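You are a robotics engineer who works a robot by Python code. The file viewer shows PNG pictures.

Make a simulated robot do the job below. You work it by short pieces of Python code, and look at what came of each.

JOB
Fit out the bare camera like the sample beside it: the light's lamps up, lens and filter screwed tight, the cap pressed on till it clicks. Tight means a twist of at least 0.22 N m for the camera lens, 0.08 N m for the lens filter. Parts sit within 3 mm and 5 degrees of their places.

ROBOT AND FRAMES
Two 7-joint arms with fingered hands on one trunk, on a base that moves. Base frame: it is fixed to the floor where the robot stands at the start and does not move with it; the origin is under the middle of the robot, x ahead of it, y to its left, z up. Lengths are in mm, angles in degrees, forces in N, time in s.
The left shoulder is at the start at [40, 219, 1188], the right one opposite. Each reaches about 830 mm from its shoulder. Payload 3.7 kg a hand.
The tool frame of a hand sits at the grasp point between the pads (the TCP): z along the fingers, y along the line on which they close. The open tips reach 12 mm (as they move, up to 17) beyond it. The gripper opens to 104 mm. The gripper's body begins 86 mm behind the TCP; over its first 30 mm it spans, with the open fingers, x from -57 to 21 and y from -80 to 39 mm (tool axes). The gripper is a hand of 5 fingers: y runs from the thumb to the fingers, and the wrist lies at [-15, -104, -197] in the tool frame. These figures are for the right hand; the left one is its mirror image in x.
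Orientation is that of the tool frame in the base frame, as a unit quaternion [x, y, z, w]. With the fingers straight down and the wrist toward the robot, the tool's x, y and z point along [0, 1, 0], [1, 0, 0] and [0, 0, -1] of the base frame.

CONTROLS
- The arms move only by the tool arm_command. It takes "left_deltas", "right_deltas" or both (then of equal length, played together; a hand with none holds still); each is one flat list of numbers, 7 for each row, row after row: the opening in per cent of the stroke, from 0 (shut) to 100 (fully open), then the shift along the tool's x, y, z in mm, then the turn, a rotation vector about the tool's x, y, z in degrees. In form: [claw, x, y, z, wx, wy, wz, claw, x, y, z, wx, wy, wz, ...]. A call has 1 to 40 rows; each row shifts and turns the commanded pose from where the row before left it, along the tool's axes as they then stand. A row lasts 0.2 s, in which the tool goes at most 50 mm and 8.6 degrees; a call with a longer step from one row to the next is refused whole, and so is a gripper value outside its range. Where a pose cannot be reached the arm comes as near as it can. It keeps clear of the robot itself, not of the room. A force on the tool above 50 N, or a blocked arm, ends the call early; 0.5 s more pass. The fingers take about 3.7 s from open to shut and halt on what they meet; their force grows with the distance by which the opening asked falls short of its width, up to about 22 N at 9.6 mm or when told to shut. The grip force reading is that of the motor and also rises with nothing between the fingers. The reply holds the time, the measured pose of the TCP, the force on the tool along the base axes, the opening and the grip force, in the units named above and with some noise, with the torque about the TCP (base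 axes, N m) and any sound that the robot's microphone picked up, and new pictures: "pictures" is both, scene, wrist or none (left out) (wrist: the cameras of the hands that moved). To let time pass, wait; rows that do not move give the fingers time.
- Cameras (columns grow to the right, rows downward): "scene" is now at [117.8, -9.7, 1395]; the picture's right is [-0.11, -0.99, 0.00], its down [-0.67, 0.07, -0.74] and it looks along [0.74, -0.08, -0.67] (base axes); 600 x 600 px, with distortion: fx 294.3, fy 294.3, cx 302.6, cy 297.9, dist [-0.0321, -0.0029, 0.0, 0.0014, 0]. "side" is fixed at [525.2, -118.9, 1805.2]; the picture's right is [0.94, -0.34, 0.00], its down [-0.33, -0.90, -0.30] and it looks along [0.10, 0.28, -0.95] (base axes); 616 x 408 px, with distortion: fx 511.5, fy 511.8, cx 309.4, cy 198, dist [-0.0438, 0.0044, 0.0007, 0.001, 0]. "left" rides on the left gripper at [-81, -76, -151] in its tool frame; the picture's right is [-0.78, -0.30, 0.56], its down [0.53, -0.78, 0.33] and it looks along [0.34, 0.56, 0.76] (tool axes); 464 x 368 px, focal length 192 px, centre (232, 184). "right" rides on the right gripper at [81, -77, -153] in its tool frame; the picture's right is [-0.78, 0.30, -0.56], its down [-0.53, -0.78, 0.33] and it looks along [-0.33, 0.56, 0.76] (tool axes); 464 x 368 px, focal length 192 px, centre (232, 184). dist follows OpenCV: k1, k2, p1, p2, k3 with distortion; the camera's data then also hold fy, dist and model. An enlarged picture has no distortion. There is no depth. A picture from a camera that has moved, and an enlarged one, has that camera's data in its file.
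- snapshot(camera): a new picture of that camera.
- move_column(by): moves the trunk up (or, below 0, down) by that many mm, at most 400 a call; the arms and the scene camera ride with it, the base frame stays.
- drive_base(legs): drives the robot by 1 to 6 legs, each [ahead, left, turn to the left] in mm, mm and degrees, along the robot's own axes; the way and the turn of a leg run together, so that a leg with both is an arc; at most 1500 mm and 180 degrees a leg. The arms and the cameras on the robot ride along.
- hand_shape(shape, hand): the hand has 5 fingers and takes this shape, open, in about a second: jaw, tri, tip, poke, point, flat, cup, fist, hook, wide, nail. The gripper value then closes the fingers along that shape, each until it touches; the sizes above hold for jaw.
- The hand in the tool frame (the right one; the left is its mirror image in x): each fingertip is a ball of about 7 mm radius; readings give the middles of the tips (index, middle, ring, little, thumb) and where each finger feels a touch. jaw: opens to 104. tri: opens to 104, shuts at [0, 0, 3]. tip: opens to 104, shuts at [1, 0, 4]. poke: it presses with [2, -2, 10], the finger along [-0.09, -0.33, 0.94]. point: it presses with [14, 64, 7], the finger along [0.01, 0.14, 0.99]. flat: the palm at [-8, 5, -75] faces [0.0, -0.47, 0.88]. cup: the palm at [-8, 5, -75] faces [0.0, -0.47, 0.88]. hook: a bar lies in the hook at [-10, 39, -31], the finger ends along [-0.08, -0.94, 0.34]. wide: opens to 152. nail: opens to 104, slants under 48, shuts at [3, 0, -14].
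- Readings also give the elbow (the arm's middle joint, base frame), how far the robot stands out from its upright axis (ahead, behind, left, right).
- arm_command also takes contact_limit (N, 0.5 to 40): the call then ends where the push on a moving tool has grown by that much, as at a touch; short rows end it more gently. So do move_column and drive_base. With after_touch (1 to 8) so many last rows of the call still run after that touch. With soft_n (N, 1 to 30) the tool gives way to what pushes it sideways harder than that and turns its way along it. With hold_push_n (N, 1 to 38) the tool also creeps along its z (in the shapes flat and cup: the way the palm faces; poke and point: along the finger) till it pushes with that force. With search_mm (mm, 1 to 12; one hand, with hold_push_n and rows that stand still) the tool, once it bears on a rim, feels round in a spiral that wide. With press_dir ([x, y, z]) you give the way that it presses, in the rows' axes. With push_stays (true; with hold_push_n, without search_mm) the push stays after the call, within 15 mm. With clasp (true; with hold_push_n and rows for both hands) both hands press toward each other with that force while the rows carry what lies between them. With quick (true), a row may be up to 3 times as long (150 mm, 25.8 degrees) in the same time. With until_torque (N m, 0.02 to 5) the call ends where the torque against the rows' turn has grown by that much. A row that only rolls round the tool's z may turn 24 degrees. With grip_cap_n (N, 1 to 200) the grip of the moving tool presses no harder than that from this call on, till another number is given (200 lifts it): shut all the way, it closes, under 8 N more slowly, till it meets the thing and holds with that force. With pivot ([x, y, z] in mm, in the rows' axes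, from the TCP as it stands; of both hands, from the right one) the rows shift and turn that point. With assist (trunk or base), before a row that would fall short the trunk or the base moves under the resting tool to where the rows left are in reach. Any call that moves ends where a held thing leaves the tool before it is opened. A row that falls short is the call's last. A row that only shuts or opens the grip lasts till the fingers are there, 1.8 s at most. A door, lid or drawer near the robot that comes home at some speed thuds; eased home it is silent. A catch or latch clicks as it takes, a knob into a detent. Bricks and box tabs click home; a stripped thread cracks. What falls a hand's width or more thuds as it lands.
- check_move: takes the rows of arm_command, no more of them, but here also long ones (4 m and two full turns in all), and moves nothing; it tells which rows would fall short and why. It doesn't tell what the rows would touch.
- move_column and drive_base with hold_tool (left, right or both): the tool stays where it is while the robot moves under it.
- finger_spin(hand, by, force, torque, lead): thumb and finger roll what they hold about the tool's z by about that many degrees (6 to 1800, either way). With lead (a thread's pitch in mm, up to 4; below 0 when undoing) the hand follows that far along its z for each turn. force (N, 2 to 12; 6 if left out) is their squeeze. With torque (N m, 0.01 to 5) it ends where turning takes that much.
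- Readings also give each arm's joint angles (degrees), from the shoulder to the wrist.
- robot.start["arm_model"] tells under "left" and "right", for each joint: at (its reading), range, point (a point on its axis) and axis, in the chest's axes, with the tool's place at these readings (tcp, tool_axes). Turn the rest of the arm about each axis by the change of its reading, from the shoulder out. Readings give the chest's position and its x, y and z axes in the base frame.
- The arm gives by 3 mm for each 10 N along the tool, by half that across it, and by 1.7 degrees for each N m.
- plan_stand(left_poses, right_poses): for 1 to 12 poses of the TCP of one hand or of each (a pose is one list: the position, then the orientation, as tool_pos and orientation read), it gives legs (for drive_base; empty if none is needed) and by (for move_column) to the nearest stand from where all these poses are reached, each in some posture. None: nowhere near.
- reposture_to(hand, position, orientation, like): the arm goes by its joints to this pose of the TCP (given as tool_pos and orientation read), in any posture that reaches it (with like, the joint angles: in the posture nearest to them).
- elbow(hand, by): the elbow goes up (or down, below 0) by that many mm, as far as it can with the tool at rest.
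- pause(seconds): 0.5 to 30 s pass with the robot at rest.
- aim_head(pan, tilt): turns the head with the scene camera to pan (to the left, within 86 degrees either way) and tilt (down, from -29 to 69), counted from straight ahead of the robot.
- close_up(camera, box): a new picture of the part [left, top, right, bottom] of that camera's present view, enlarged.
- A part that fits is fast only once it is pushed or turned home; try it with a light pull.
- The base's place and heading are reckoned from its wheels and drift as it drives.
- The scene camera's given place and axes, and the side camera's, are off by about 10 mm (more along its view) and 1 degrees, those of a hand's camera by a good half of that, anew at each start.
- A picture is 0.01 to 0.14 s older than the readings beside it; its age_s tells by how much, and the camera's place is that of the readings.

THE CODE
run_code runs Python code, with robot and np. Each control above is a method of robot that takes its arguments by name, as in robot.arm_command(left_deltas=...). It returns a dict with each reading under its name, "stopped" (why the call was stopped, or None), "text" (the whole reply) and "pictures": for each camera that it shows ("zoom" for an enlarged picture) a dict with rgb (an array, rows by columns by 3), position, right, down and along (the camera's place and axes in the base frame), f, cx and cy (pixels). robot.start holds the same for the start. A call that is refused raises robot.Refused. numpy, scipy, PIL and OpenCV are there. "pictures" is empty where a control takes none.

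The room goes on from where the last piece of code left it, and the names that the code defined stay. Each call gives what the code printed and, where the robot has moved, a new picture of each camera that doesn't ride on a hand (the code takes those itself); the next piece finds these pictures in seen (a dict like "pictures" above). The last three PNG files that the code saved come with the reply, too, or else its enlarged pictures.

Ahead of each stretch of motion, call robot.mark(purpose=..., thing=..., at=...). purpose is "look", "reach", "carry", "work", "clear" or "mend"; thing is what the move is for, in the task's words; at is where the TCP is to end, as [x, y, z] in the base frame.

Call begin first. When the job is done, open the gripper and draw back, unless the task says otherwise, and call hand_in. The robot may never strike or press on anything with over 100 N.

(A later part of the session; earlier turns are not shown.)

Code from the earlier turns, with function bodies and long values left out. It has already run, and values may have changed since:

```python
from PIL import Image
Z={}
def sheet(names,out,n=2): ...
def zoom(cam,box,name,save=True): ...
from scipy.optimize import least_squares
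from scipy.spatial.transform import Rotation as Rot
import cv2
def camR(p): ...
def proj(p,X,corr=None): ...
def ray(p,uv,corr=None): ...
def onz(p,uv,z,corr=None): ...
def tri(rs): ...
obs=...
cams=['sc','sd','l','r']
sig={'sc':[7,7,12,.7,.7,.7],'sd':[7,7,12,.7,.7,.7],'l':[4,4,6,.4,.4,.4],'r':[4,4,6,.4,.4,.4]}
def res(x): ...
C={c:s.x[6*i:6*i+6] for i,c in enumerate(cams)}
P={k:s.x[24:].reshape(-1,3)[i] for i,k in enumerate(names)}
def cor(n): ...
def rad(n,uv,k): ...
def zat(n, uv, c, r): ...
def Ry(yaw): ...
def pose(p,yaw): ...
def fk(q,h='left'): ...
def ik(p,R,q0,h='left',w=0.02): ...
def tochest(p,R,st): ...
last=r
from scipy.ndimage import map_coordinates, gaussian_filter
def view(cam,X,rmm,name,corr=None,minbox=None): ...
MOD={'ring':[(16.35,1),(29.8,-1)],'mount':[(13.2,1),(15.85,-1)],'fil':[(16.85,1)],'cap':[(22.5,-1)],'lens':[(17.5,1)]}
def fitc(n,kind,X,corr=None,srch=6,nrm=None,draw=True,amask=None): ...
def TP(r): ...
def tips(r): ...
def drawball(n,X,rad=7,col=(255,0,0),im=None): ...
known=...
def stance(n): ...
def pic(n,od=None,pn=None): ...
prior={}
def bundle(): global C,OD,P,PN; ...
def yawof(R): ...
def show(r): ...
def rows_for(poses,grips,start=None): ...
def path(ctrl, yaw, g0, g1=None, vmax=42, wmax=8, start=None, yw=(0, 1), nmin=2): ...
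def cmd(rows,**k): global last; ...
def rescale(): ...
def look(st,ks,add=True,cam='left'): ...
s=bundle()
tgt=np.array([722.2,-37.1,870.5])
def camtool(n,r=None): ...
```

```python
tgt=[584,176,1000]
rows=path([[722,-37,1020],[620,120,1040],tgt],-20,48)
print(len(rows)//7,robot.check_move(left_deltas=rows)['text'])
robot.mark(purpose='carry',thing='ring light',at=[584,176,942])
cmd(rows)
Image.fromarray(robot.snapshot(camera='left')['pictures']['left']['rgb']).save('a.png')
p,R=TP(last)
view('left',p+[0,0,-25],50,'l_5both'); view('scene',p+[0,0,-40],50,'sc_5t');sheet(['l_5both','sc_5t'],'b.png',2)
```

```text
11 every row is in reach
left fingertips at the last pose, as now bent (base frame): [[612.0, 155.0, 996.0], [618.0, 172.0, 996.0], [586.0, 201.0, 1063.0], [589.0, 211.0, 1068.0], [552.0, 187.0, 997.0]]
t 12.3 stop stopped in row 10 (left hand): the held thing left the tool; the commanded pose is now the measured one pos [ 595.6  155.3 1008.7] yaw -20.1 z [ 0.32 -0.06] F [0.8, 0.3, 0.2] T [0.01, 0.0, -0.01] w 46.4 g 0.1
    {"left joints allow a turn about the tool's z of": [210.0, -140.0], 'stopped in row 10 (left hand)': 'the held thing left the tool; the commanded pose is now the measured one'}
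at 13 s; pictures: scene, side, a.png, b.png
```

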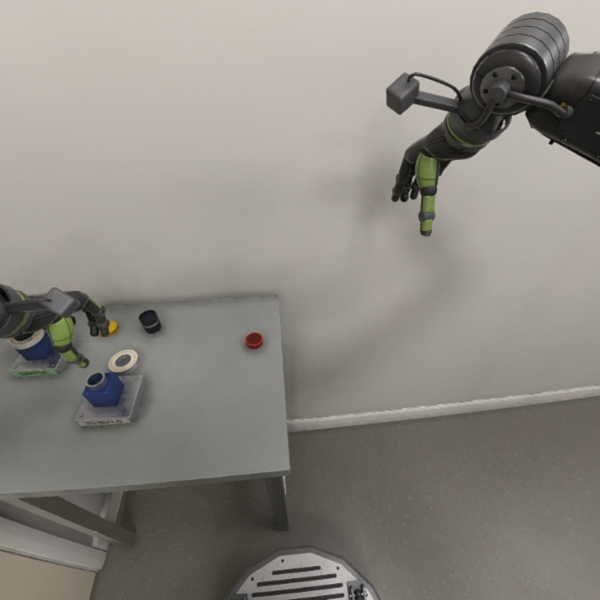

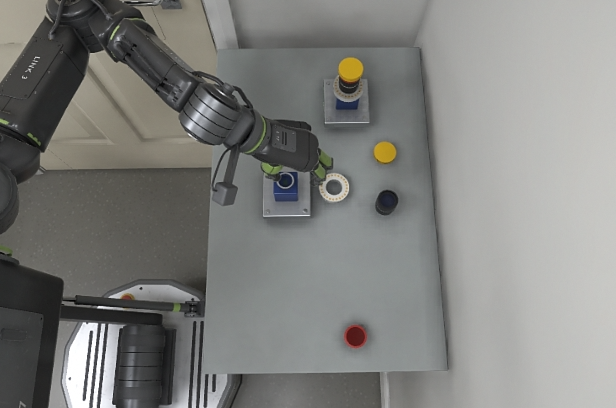

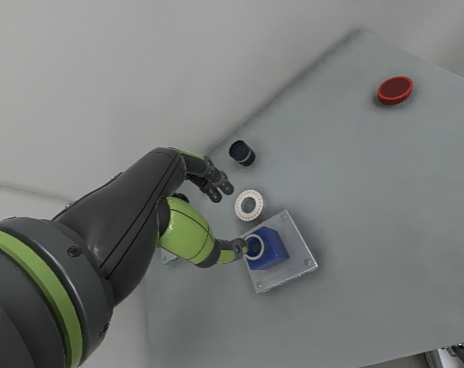

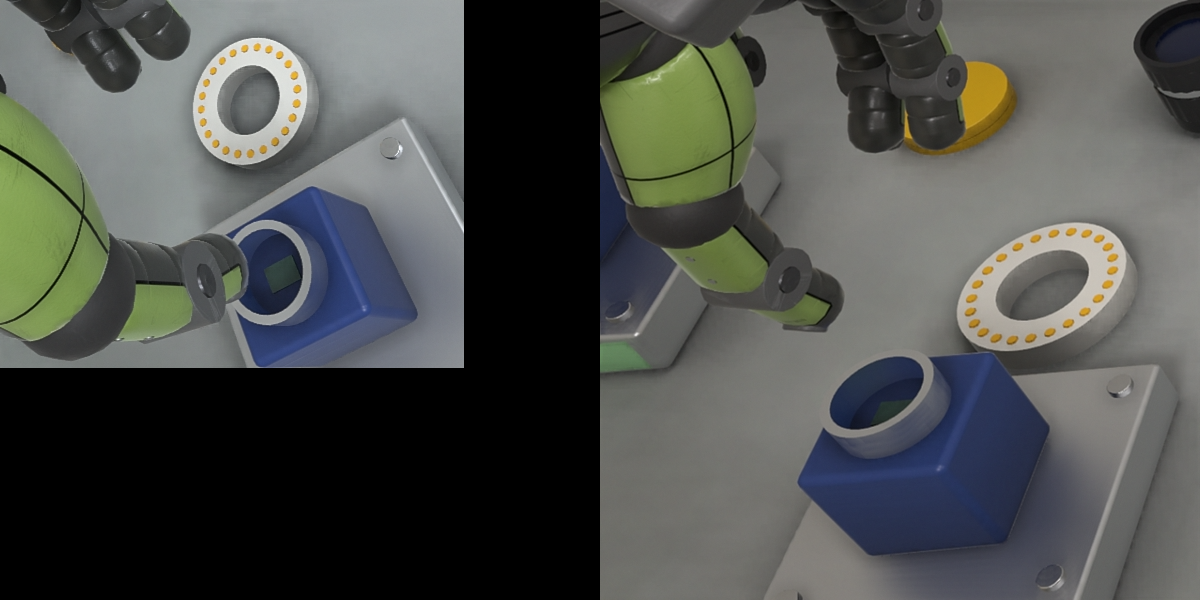

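```python
obs['ring0']=obs.pop('ring'); P['ring0']=P['ring'].copy(); obs['ring']=[]
P['ring']=onz(seen['side'],(334,187),870.1,C['sd']); print(P['ring'])
look(5,['ring'],cam='side'); look(5,['ring','mount','lens','fil'],cam='scene'); look(5,['ring','mount','lens','fil'])
prior['ring']=(np.array([0,0,870.3]),np.array([1e4,1e4,.6])); prior['ring0']=prior['ring']
import inspect
CT=dict(position=np.array([-81.4,-75.0,-151.5]),along=np.array([0.3354,0.5541,0.7619]),right=np.array([-0.7762,-0.2958,0.5568])); CT['down']=np.cross(CT['along'],CT['right'])
def intool(n):
    z=dict(Z[n]); z.update(CT); Z[n+'T']=z; return n+'T'
def fit3(n,kind,X,tilt=True,**k):
    f=fitc(n,kind,X,**k); rs=[ray(Z[n],uv,cor(n)) for uv in f['pts']]; o=rs[0][0]; D=np.array([d for _,d in rs])
    def res(x):
        nn=np.r_[x[3:5]*(1 if tilt else 0),1]; t=((x[:3]-o)@nn)/(D@nn); return np.r_[np.linalg.norm(o+D*t[:,None]-x[:3],axis=1)-f['Rs'],x[3:5]*1e-3]
    s=least_squares(res,np.r_[f['c'],0,0],loss='cauchy',f_scale=.08)
    return s.x[:3].round(2),np.degrees(s.x[3:]).round(2),f['n'],round(float(np.std(s.fun)),3)
for n in ['l_3ring','l_4ring']: print(n,fit3(intool(n),'ring',[0,0,1]))
T=tips(last); ns=[]; print(last['left_fingertips'],camtool('l_5ring'))
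for cam,pre in [('left','l'),('scene','sc'),('right','r')]:
    for nm,X,rm in [('th',T[4],18),('fi',T[:2].mean(0),22)]:
        n=pre+'_5'+nm
        if cam=='right': continue
        view(cam,X,rm,n); im=Z[n]['rgb'].copy()
        for i in (0,1,4): drawball(n,T[i],im=im)
        Z[n+'_d']={'rgb':im}; ns.append(n+'_d')
sheet(ns,'S.png',2)
```

```text
[673.62153231 154.93163886 870.1       ]
ring sd_5ring [673.6 154.6 870.1] d [-0.  -0.3  0. ] 1.0 223 0.06
ring sc_5ring [673.5 154.6 870.1] d [-0.1 -0.3  0. ] 1.0 236 0.08
mount sc_5mount [584.2 175.9 940.1] d [ 0.1 -0.1  0. ] 0.995 169 0.13
lens sc_5lens [752.4  88.  904.2] d [0. 0. 0.] 0.997 116 0.09
fil sc_5fil [ 609.5 -118.5  874.2] d [0.3 0.1 0. ] 1.002 120 0.08
ring l_5ring [672.8 154.8 870.1] d [-0.8 -0.1  0. ] 0.998 239 0.06
mount l_5mount [583.8 176.1 940.1] d [-0.3  0.1  0. ] 1.002 183 0.12
lens l_5lens [751.6  88.2 904.2] d [-0.8  0.2  0. ] 0.996 120 0.07
fil l_5fil [ 608.9 -118.2  874.2] d [-0.3  0.4  0. ] 1.005 120 0.06
l_3ring (array([-0.44, -0.86,  1.83]), array([ 0.11, -0.33]), 217, 0.051)
l_4ring (array([0.1 , 1.44, 1.78]), array([-0.32, -0.05]), 200, 0.056)
[[-9.2, 30.9, 5.0], [8.5, 31.1, 3.4], [25.3, -7.1, -58.0], [36.4, -7.9, -63.4], [1.0, -32.1, 3.1]] (array([ -81.31,  -73.58, -152.49]), array([0.3331, 0.5522, 0.7643]), array([-0.7788, -0.2957,  0.5531]))
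at 13 s; pictures: look_sc.png, look_l.png, S.png
```

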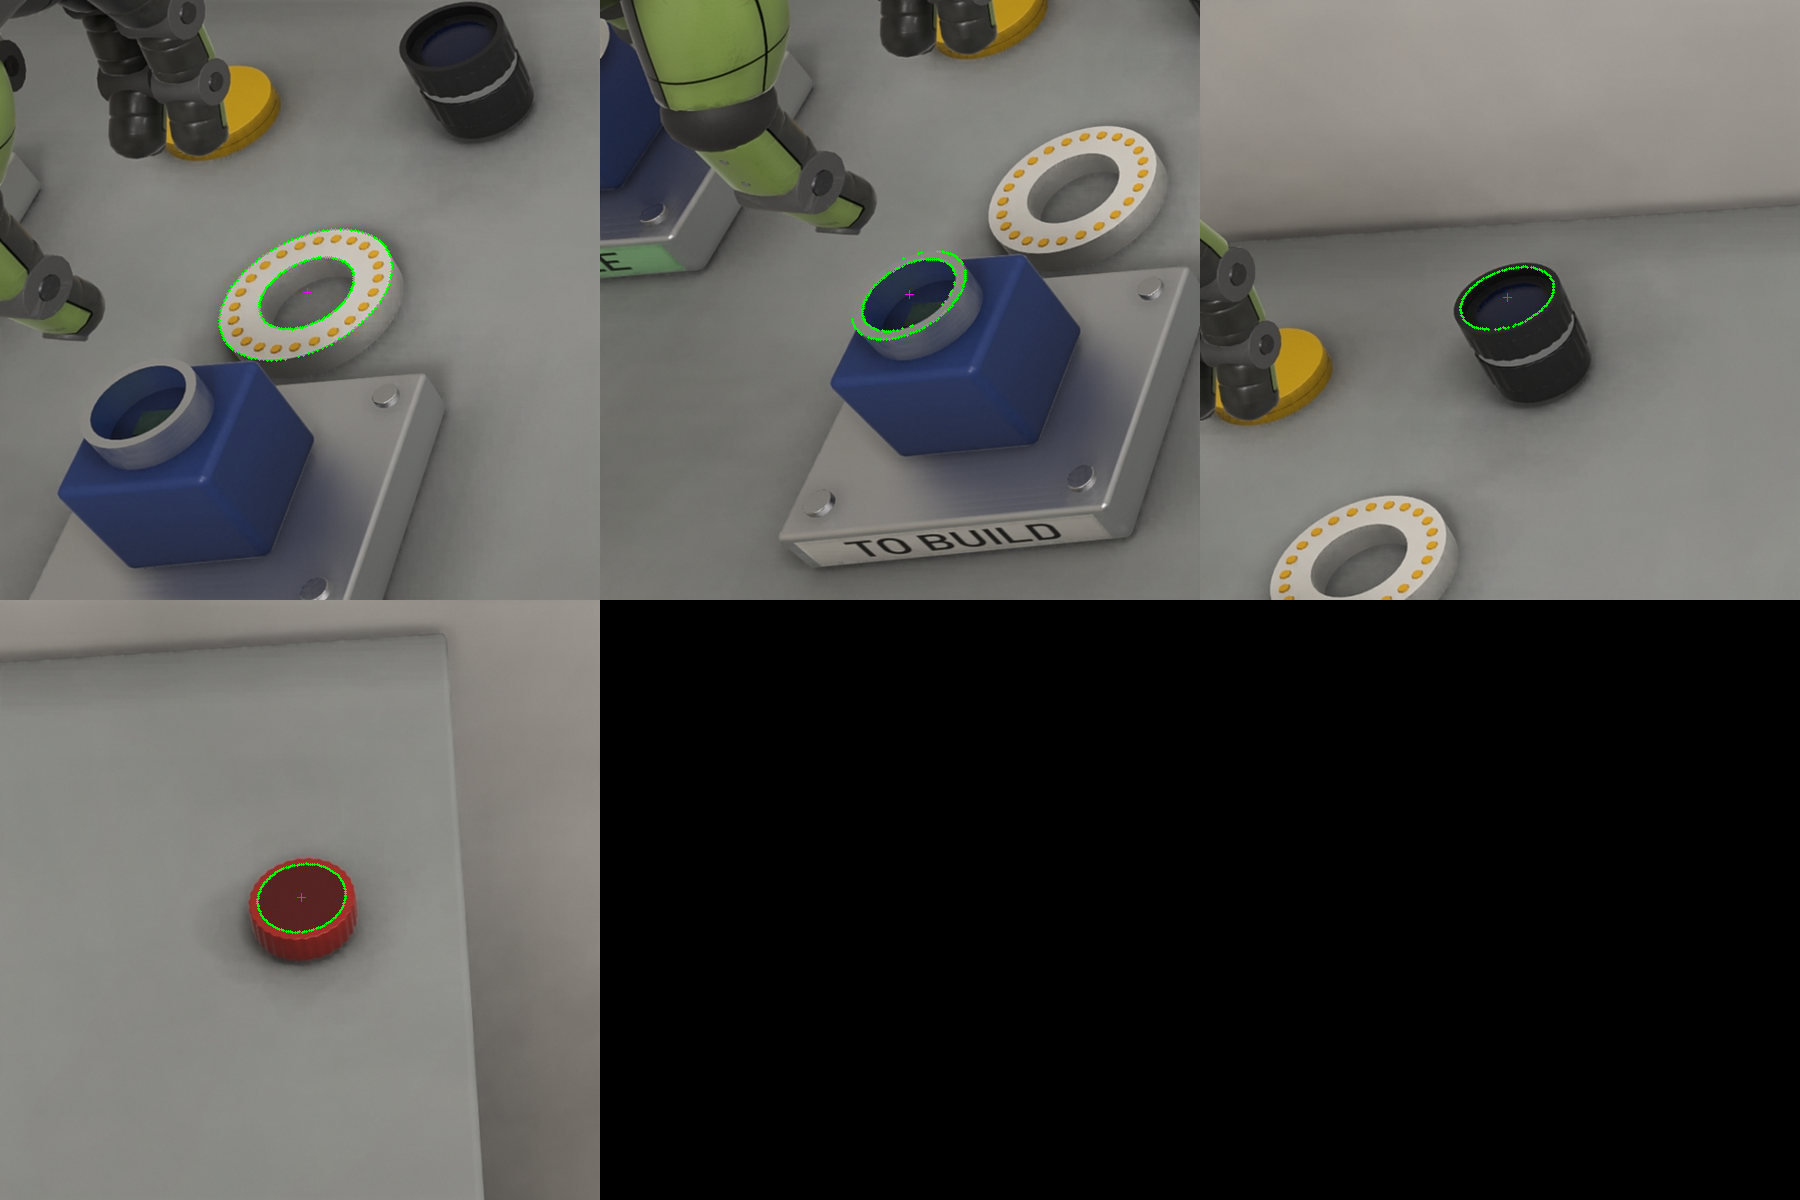

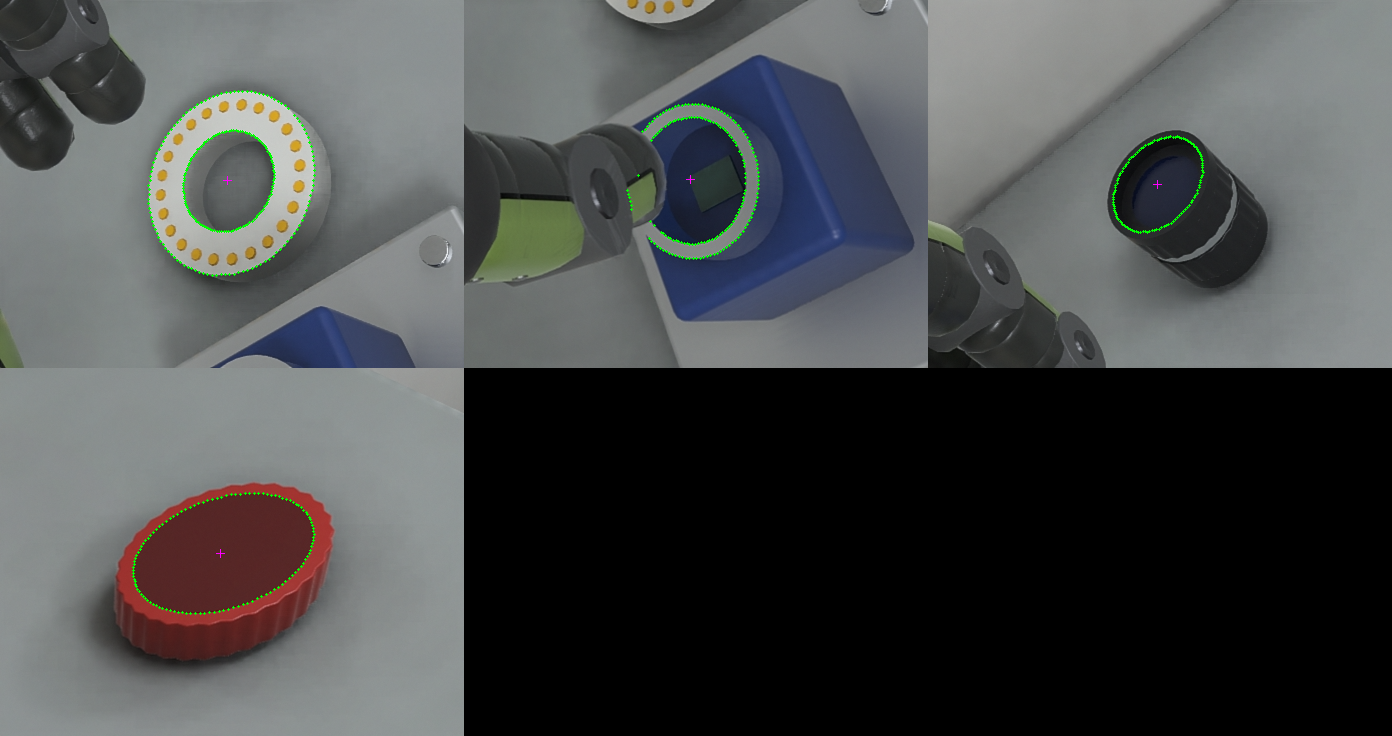

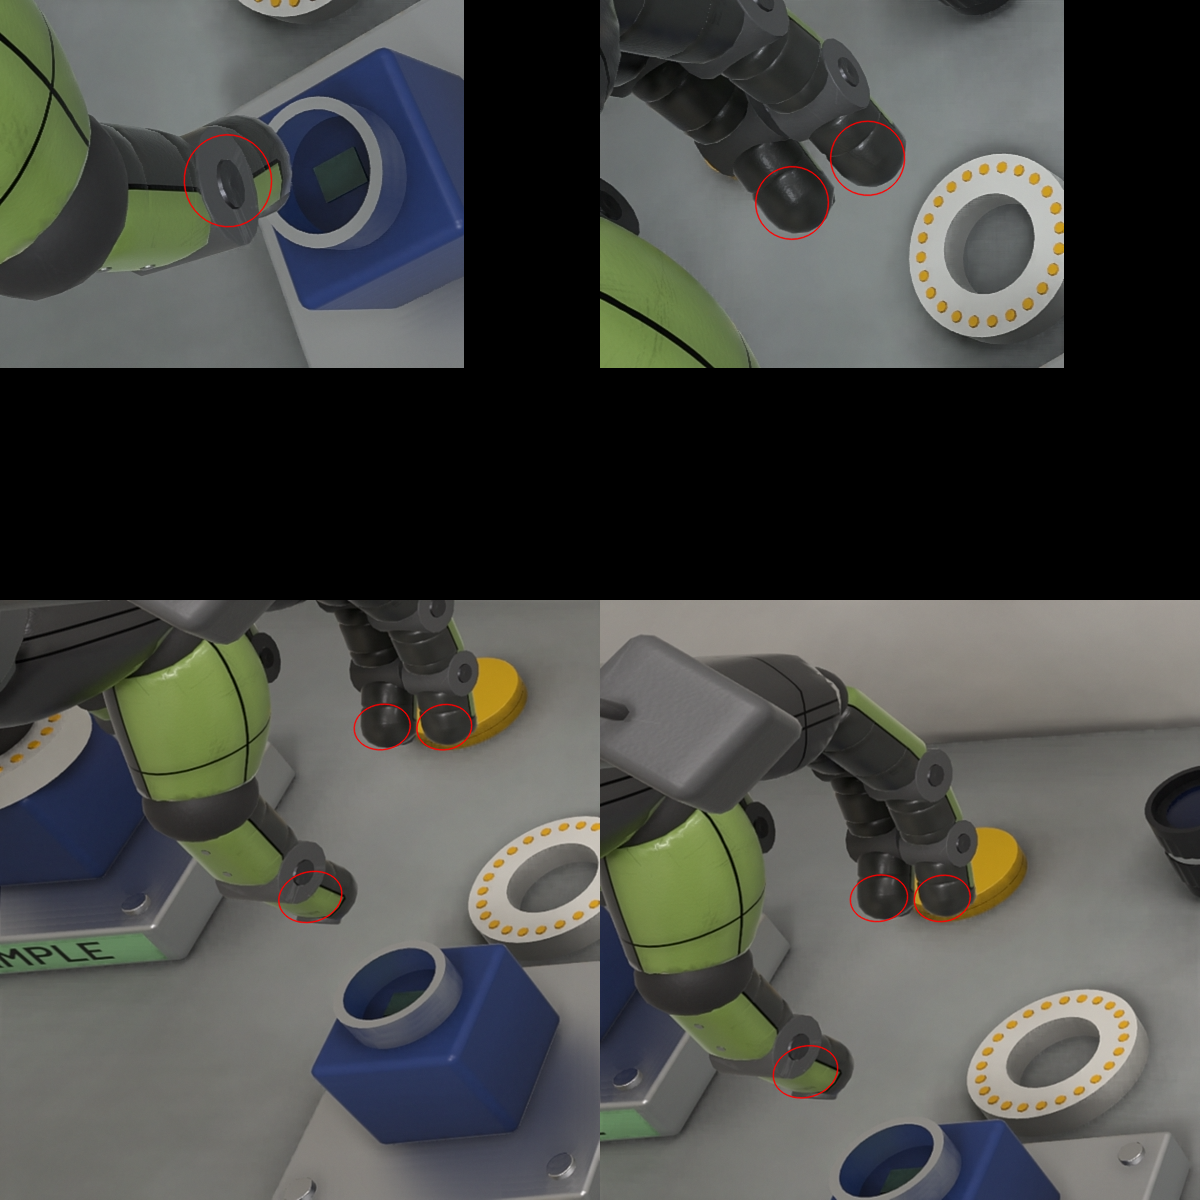

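```python
import types
def bundle(verbose=True):
    global C,P,PN,OD
    names=[k for k in obs if obs[k]]; sts=sorted({(n.split('_')[0],stance(n)) for k in obs for n,_ in obs[k] if not n.startswith('sd')})
    n0=27+6*len(sts)
    def un(x): return {c:x[6*i:6*i+6] for i,c in enumerate(cams)},x[24:27],{s:x[27+6*i:33+6*i] for i,s in enumerate(sts)},x[n0:].reshape(-1,3)
    def res(x):
        Cc,od,pn,X=un(x); r=[]
        for c in cams: r+=list(Cc[c]/sig[c])
        r+=list(od/[2,2,.2])
        for s in sts: r+=list(pn[s]/([.7,.7,.7,.12,.12,.12] if s[0]!='sc' else [.3,.3,.3,.04,.04,.04]))
        cc=lambda n:Cc[n.split('_')[0]]+(0 if n.endswith('T') else pn.get((n.split('_')[0],stance(n)),0))
        for i,k in enumerate(names):
            for n,uv in obs[k]:
                man=isinstance(uv,tuple)
                r+=list((proj(pic(n,od),X[i],cc(n))[0]-(np.array(uv)-(.5 if man else 0)))/(1.2 if man else .5))
            if k in prior: r+=list((X[i]-prior[k][0])/prior[k][1])
        for n,Xk,uv,sg in known: r+=list((proj(pic(n,od),Xk,cc(n))[0]-uv)/sg)
        zs=[X[i,2] for i,k in enumerate(names) if k[:2] in('b_','s_')]
        r+=list((np.array(zs)-np.mean(zs))/0.2)
        return np.array(r)
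    x0=np.r_[np.concatenate([C[c] for c in cams]),np.zeros(n0-24),np.array([P[k] for k in names]).ravel()]
    s=least_squares(res,x0,loss='soft_l1',f_scale=2,max_nfev=30)
    C,OD,PN,X=un(s.x); P.update({k:X[i] for i,k in enumerate(names)})
    sd=np.sqrt(np.diag(np.linalg.inv(s.jac.T@s.jac)))[n0:].reshape(-1,3)
    print('cost',round(s.cost,1),len(s.fun),len(s.x),{c:v.round(2).tolist() for c,v in C.items()},OD.round(2))
    for i,k in enumerate(names):
        if k[:2] not in('b_','s_'): print(k,P[k].round(1),sd[i].round(1))
    return s
sig['l']=sig['r']=[4,4,10,.4,.4,.4]
known[0]=(intool('l_1fi'),np.array([-8.4,57.8,2.8]),(238,155),4)
known[1]=(intool('l_1fi'),np.array([9.0,59.0,4.0]),(177,201),4)
known[2]=(intool('l_1th'),np.array([-.4,-59.7,2.4]),(182,158),8)
known+=[(intool('l_5fi'),np.array([-8.6,30.9,4.5]),(268,152),4),('l_5fiT',np.array([8.8,31.0,4.0]),(194,198),4)]
s=bundle()
def Rt(yaw,ax=0,ay=0): return Ry(yaw)@Rot.from_rotvec(np.radians([ax,ay,0])).as_matrix()
tgt=np.r_[P['ring'][:2],877]
rows=path([[680,155,1010],[676,155,960],tgt],Rt(-80,-1.3),48,70,yw=(0,.6),vmax=35)
print(len(rows)//7,robot.check_move(left_deltas=rows)['text'])
robot.mark(purpose='mend',thing='ring light',at=[tgt[0],tgt[1],870])
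cmd(rows)
look(6,['ring'],add=False); print(fit3(intool('l_6ring'),'ring',[0,0,7]))
view('scene',P['ring'],50,'sc_t'); sheet(['sc_t'],'a.png',1)
```

```text
cost 16.7 234 117 {'sc': [-5.12, 2.76, 9.05, -0.27, -0.37, -0.73], 'sd': [-8.11, 5.37, -0.56, 0.0, 0.36, -0.15], 'l': [3.27, 1.63, -13.86, 0.0, 0.13, 0.33], 'r': [0.59, -3.27, -1.57, 0.17, 0.13, -0.06]} [ 0.15 -0.22 -0.15]
mount [584.7 176.5 940.4] [0.9 0.6 0.6]
cap [795.4 190.2 868.3] [1.  0.7 0.6]
lens [752.9  88.5 904.6] [0.8 0.6 0.5]
fil [ 609.9 -117.9  874.4] [1.  0.8 0.6]
scap [ 760.6  316.4 1001.1] [1.2 0.9 1. ]
ring0 [722.7 -36.4 870.4] [0.9 0.7 0.5]
ring [674.2 155.2 870.2] [0.9 0.6 0.5]
15 every row is in reach
left fingertips at the last pose, as now bent (base frame): [[671.0, 121.0, 874.0], [689.0, 124.0, 874.0], [697.0, 167.0, 933.0], [708.0, 169.0, 939.0], [669.0, 185.0, 874.0]]
t 16.4 stop None pos [673.8 152.5 876.6] yaw -79.7 z [ 0.02 -1.49] F [-1.1, 0.2, 0.7] T [-0.03, -0.03, 0.0] w 71.2 g 0.0
    {"left joints allow a turn about the tool's z of": [110.0, -220.0]}
ring l_6ring [671.6 153.9 870.2] d [-2.6 -1.4  0. ] 0.996 237 0.06
(array([-1.21, -0.37,  7.1 ]), array([ 0.36, -1.22]), 213, 0.046)
at 16 s; pictures: scene, side, look_l.png, a.png
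```

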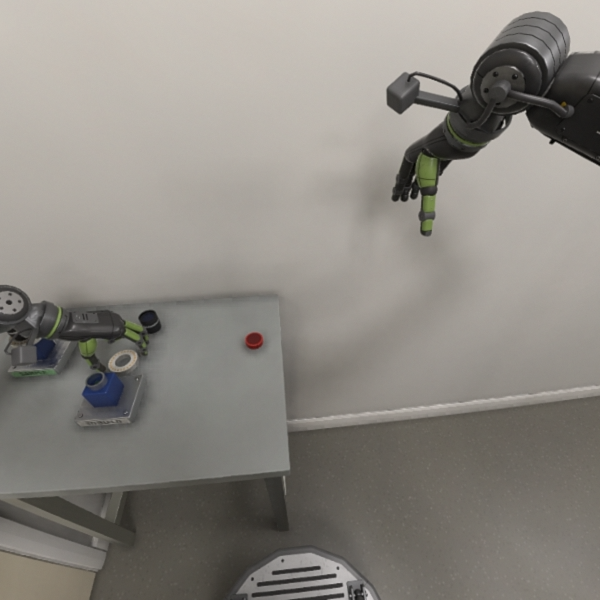

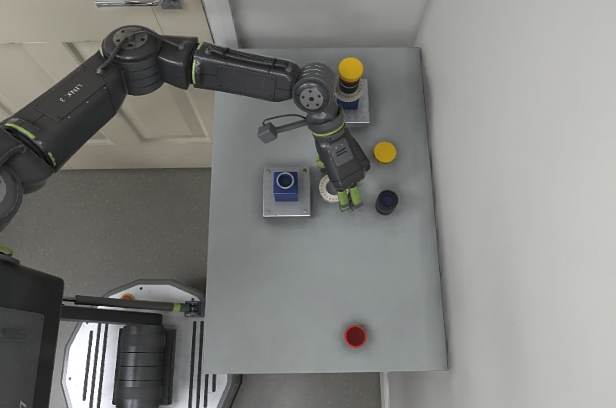

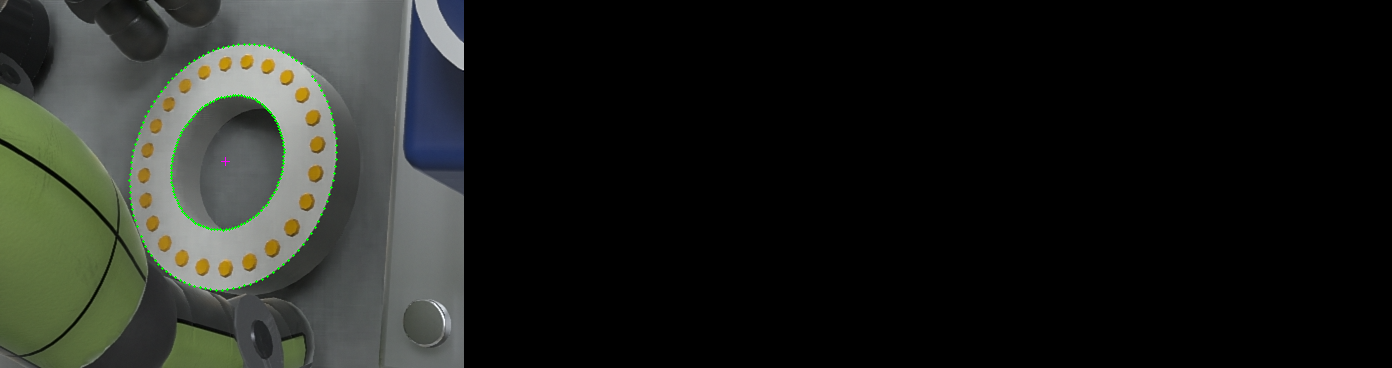

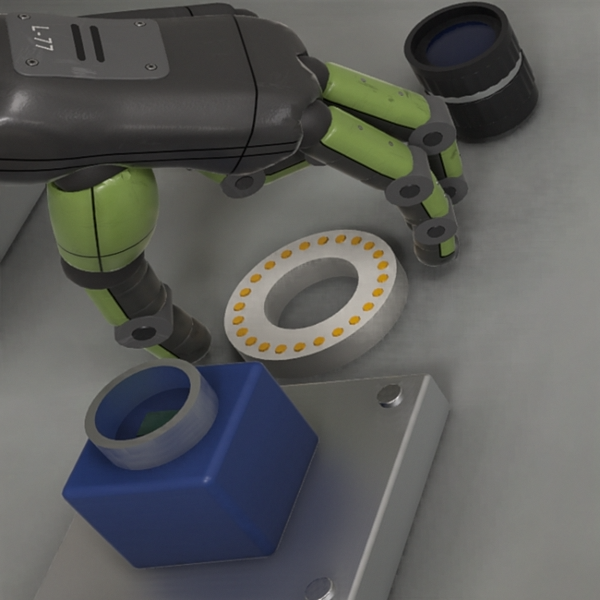

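```python
obs['ring'].append(('l_6ring',fitc('l_6ring','ring',P['ring'])['uv']))
def inh(st,kind,X,r=None,**k):
    p,R=TP(last); n=f'l_{st}{kind}h'; view('left',p+R@np.array(X,float),r or MOD[kind][-1][0]+16,n)
    out=fit3(intool(n),kind,X,**k); print('in hand',out); sheet([n+'T_d'],'inh.png',1); return out
g=70/1.04
cmd([g,-1.3,-1.6,3,0,0,0, g,0,0,2,0,0,0],contact_limit=4)
cmd([g,0,0,0,0,0,0]*3,hold_push_n=3)
print(last['left_fingertips']); inh(7,'ring',[0,1,1])
cmd([0,0,0,0,0,0,0]*2,hold_push_n=3,grip_cap_n=5)
print(last['left_fingertips']); inh(8,'ring',[0,1,1])
view('scene',P['ring'],50,'sc_t'); sheet(['sc_t'],'a.png',1)
```

```text
t 17.3 stop None pos [673.8 153.7 873.2] yaw -79.7 z [ 0.13 -1.48] F [0.9, 0.2, -0.3] T [0.03, 0.01, -0.02] w 71.3 g 0.0
    {'left_touch': [None, None, None, None, [-2.9, -48.4, 10.7]], "left joints allow a turn about the tool's z of": [110.0, -220.0]}
t 18.4 stop None pos [674.  154.2 872. ] yaw -79.7 z [ 0.1  -1.14] F [0.4, 0.9, 3.4] T [0.13, 0.03, 0.0] w 67.0 g 0.1
    {'left_mean force': [0.01, 0.31, 1.84], 'left_touch': [None, None, None, None, [-3.4, -48.0, 10.8]], 'right_mean force': [0.08, 0.22, -0.04], "left joints allow a turn about the tool's z of": [110.0, -220.0]}
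[[-8.9, 41.7, 4.0], [8.8, 42.9, 4.4], [25.2, -7.9, -56.0], [36.8, -8.4, -61.8], [0.5, -44.2, 2.2]]
in hand (array([-0.26,  0.6 ,  1.37]), array([ 0.31, -0.98]), 213, 0.05)
t 20.3 stop None pos [673.9 154.4 872.4] yaw -79.7 z [ 0.1  -1.14] F [0.0, 0.3, 2.6] T [0.13, 0.04, -0.03] w 49.8 g 5.2
    {'left_mean force': [0.15, 0.84, 2.66], 'left_touch': [[-7.5, 24.2, 4.2], [6.7, 22.4, 3.4], None, None, [-2.1, -37.2, 5.6]], 'right_mean force': [0.01, 0.03, -0.24], "left joints allow a turn about the tool's z of": [110.0, -220.0]}
[[-8.4, 29.0, 3.9], [8.4, 28.6, 3.6], [24.9, -7.1, -62.6], [35.2, -7.2, -66.9], [0.2, -38.6, 3.8]]
in hand (array([-0.05, -2.61,  1.71]), array([ 0.3 , -1.11]), 187, 0.065)
at 20 s; pictures: scene, side, inh.png, a.png
```

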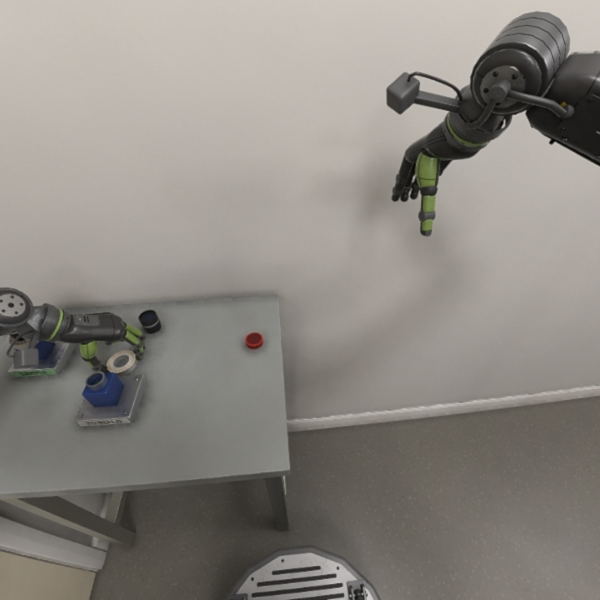

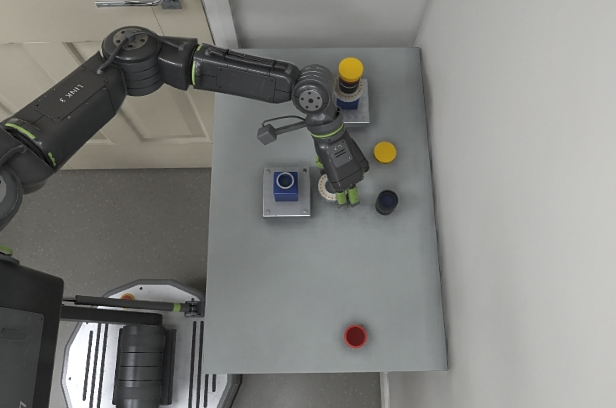

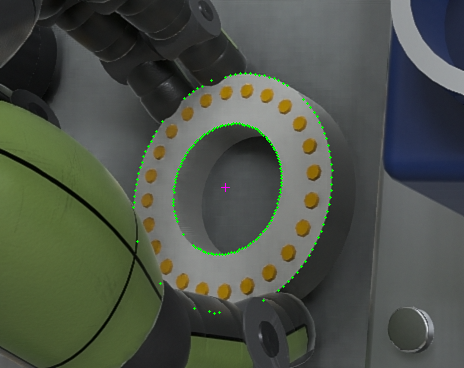

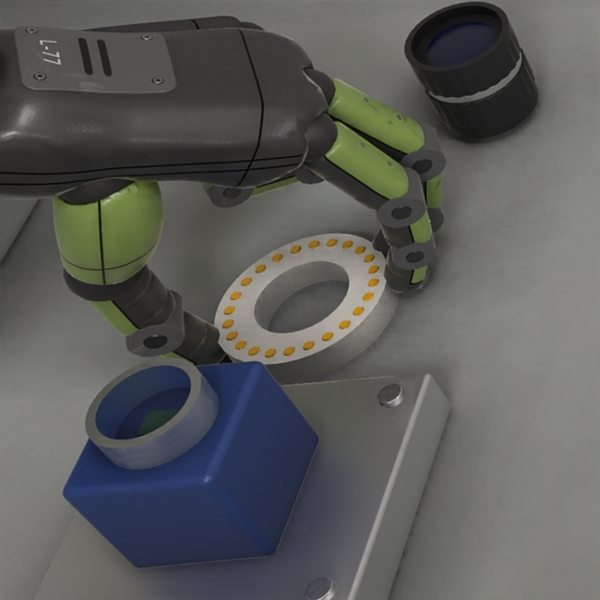

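```python
robot.mark(purpose='carry',thing='ring light',at=[584,176,942])
cmd([0,0,0,-8,0,0,0]*2)
print(last['left_fingertips']); inh(9,'ring',[0,0,1])
view('scene',P['ring']+[0,0,14],45,'sc_t'); sheet(['sc_t'],'a.png',1)
```

```text
t 21.1 stop None pos [673.1 154.2 888.6] yaw -79.7 z [-0.   -1.27] F [-0.5, 0.3, 0.8] T [-0.01, -0.03, -0.01] w 49.5 g 4.5
    {'left_touch': [[-8.6, 24.0, 4.0], [6.5, 24.2, 3.8], None, None, [-0.6, -33.4, 3.4]], "left joints allow a turn about the tool's z of": [110.0, -210.0]}
[[-9.0, 28.0, 4.0], [8.4, 28.6, 3.6], [25.0, -5.3, -62.8], [35.7, -6.0, -68.9], [-0.1, -38.1, 3.0]]
in hand (array([-0.36, -2.32,  1.84]), array([ 0.97, -1.57]), 157, 0.137)
at 21 s; pictures: scene, side, inh.png, a.png
```

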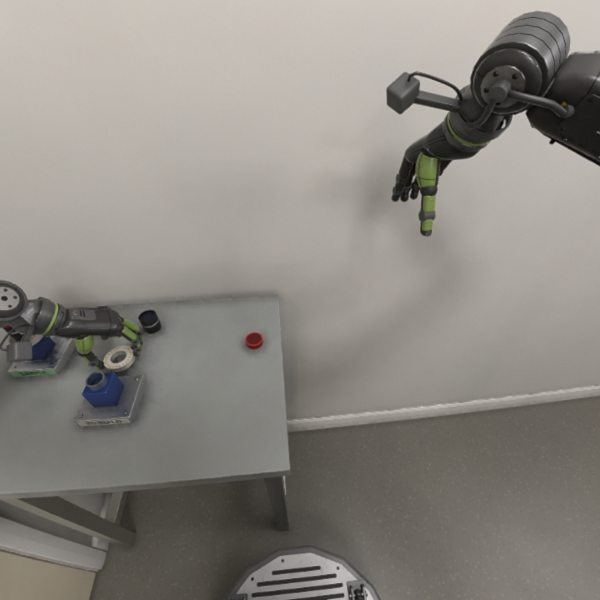

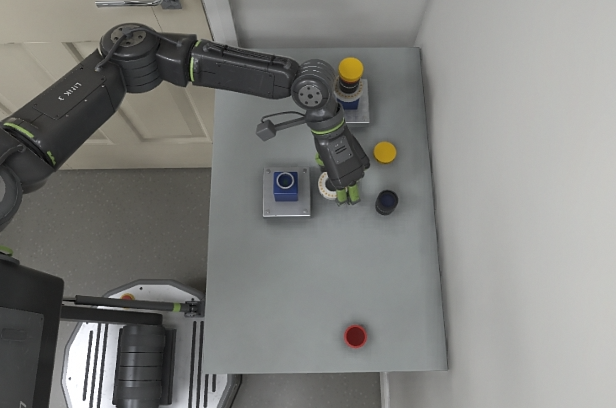

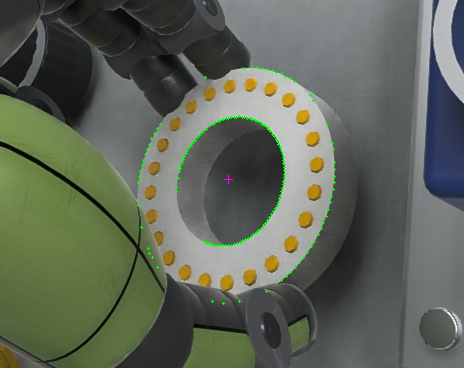

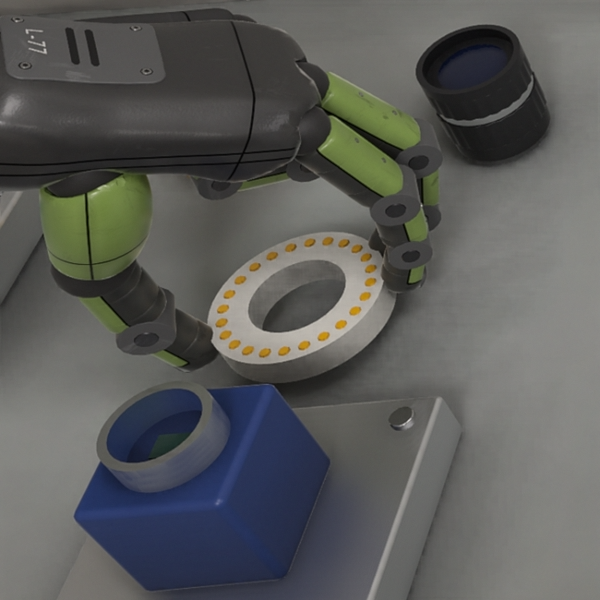

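```python
def fit3(n,kind,X,tilt=True,t0=(0,0),srch=6,amask=None,fixz=False,wins=(1.5,1.0,0.7,0.6)):
    p=Z[n]; corr=cor(n); circles=MOD[kind] if isinstance(kind,str) else kind
    x=np.r_[fitc(n,kind,X,srch=srch,draw=False,amask=amask)['c'] if srch else X,np.radians(t0)]
    g=gaussian_filter(np.log(p['rgb'][...,0].astype(float)+60),0.8)
    A=np.linspace(0,2*np.pi,180,endpoint=False)
    if amask is not None: A=A[amask(np.degrees(A))]
    o,_=ray(p,(0,0),corr)
    for win in wins:
        nn=np.r_[x[3:],1]; nn/=np.linalg.norm(nn); e1=np.cross([0,1.,0],nn); e1/=np.linalg.norm(e1); e2=np.cross(nn,e1)
        U=np.cos(A)[:,None]*e1+np.sin(A)[:,None]*e2; t=np.arange(-win,win+.01,.04); pts=[];Rs=[]
        for R,sg in circles:
            Q=x[:3]+U[:,None]*(R+t)[None,:,None]; uv=proj(p,Q.reshape(-1,3),corr)
            v=map_coordinates(g,[uv[:,1],uv[:,0]],order=1,mode='nearest').reshape(Q.shape[:2])
            j=(sg*np.gradient(gaussian_filter(np.exp(v),(0,3)),axis=1)).argmax(1)
            ok=(j>2)&(j<len(t)-3)&(sg*(v[:,-1]-v[:,0])>0.03)
            pts+=list(Q[np.arange(len(A)),j][ok]); Rs+=[R]*ok.sum()
        pts=np.array(pts); Rs=np.array(Rs); D=pts-o
        def res(y):
            m=np.r_[y[3:],1]; tt=((y[:3]-o)@m)/(D@m)
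            return np.r_[np.linalg.norm(o+D*tt[:,None]-y[:3],axis=1)-Rs]
        free=np.array([1,1,not fixz,tilt,tilt],bool)
        def r2(u):
            y=x.copy(); y[free]=u; return res(y)
        s=least_squares(r2,x[free],loss='cauchy',f_scale=.12*win); x[free]=s.x
    inl=np.abs(s.fun)<.2; im=p['rgb'].copy()
    for uv in proj(p,pts[inl],corr): cv2.circle(im,tuple(int(round(a)) for a in uv),0,(0,255,0),-1)
    Z[n+'_d']={'rgb':im}
    return x[:3].round(2),np.degrees(x[3:]).round(2),int(inl.sum()),round(float(np.std(s.fun[inl])),3)
for n in ['l_3ringT','l_4ringT','l_7ringhT','l_8ringhT','l_9ringhT']: print(n,fit3(n,'ring',[0,0,1]))
sheet(['l_9ringhT_d'],'inh.png',1)
```

```text
l_3ringT (array([ 0.27, -0.39,  1.43]), array([ 0.27, -0.4 ]), 332, 0.067)
l_4ringT (array([0.77, 1.86, 1.29]), array([-0.23, -0.16]), 300, 0.066)
l_7ringhT (array([-0.24,  0.63,  1.4 ]), array([ 0.36, -1.16]), 339, 0.064)
l_8ringhT (array([-0.22, -2.79,  1.36]), array([ 0.25, -1.43]), 295, 0.065)
l_9ringhT (array([-0.47, -2.44,  1.61]), array([ 1.17, -1.83]), 293, 0.065)
at 21 s; pictures: inh.png
```

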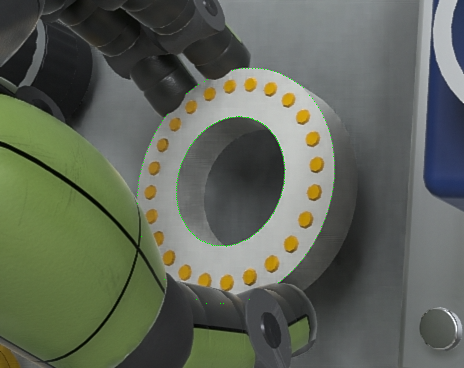

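```python
cmd([0,0,0,-8,0,0,0]*3)
print(last['left_fingertips']); inh(10,'ring',[0,-2,1.6])
```

```text
t 22.2 stop None pos [672.7 155.9 911.2] yaw -79.7 z [ 0.12 -1.37] F [-0.3, -0.5, -1.2] T [0.0, 0.02, 0.01] w 49.5 g 4.7
    {'left_touch': [[-8.1, 24.1, 3.9], [6.7, 24.0, 3.7], None, None, [-1.0, -33.0, 2.6]], "left joints allow a turn about the tool's z of": [110.0, -210.0]}
[[-9.0, 28.0, 4.0], [8.4, 28.6, 3.6], [25.0, -5.3, -62.8], [35.7, -6.0, -68.9], [-0.1, -38.1, 3.0]]
in hand (array([-0.51, -2.43,  1.6 ]), array([ 1.25, -1.9 ]), 288, 0.069)
at 22 s; pictures: scene, side, inh.png
```

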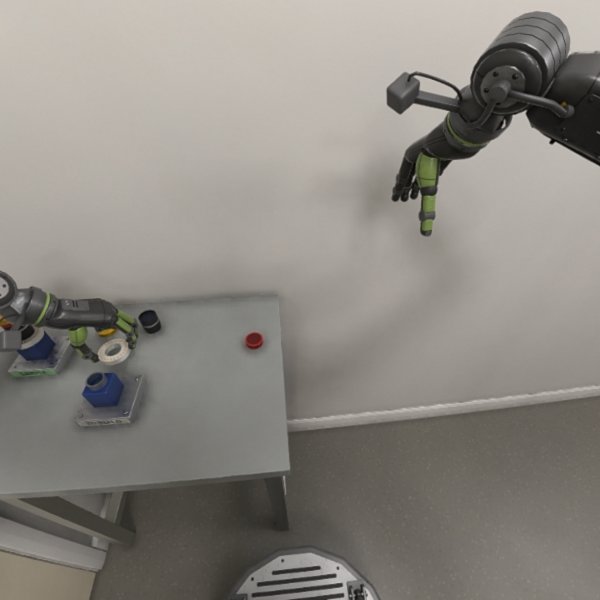

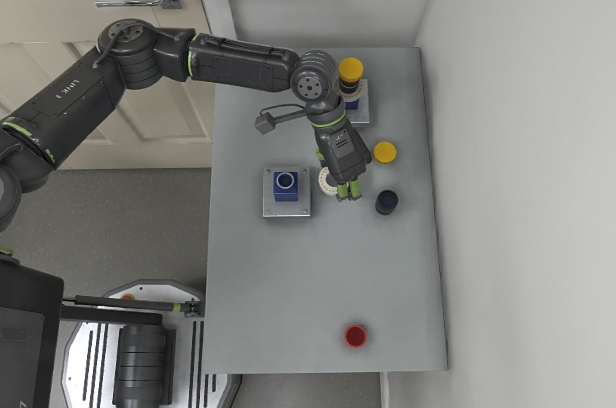

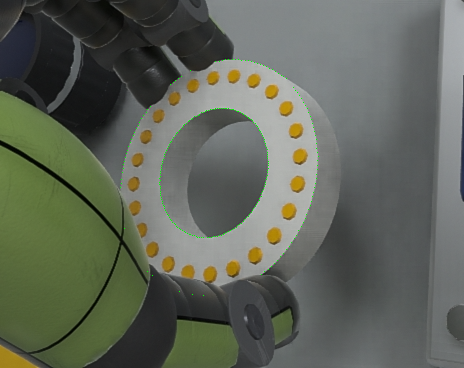

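```python
def preview(rows,start=None):
    p,R=TP(last) if start is None else start; out=[]
    for a in np.array(rows).reshape(-1,7):
        p=p+R@a[1:4]; R=R@Rot.from_rotvec(np.radians(a[4:])).as_matrix(); out.append(np.r_[p,yawof(R)])
    return np.array(out)
Q=Rt(-80,-1.85,-1.05); tgt=P['mount']+[0,0,12+7]-Q@np.array([-.5,-2.4,1.6])
rows=path([[672,156,985],[595,173,985],tgt],Q,0,vmax=15)
pv=preview(rows); print(np.c_[np.linalg.norm(pv[:,:2]-P['mount'][:2],axis=1),pv[:,2]-13.6].round(0).tolist())
cmd(rows)
h=inh(11,'ring',[0,-2,1.6])
view('scene',P['mount']+[0,0,10],45,'sc_11'); view('side',P['mount']+[0,0,10],45,'sd_11'); sheet(['sc_11','sd_11'],'a.png',2)
```

```text
[[90.0, 901.0], [90.0, 909.0], [87.0, 923.0], [81.0, 935.0], [72.0, 946.0], [61.0, 954.0], [49.0, 959.0], [35.0, 962.0], [22.0, 961.0], [9.0, 956.0], [3.0, 950.0], [2.0, 948.0]]
t 24.8 stop None pos [585.7 173.7 961.2] yaw -80.1 z [-0.86 -2.03] F [0.4, 0.1, -0.2] T [0.0, 0.03, -0.01] w 49.8 g 5.0
    {'left_touch': [[-8.0, 23.9, 4.5], [7.0, 24.2, 4.4], None, None, [-0.5, -33.1, 3.9]], "left joints allow a turn about the tool's z of": [150.0, -180.0]}
in hand (array([-0.57, -2.53,  1.42]), array([ 1.16, -1.98]), 285, 0.063)
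at 25 s; pictures: scene, side, inh.png, a.png
```

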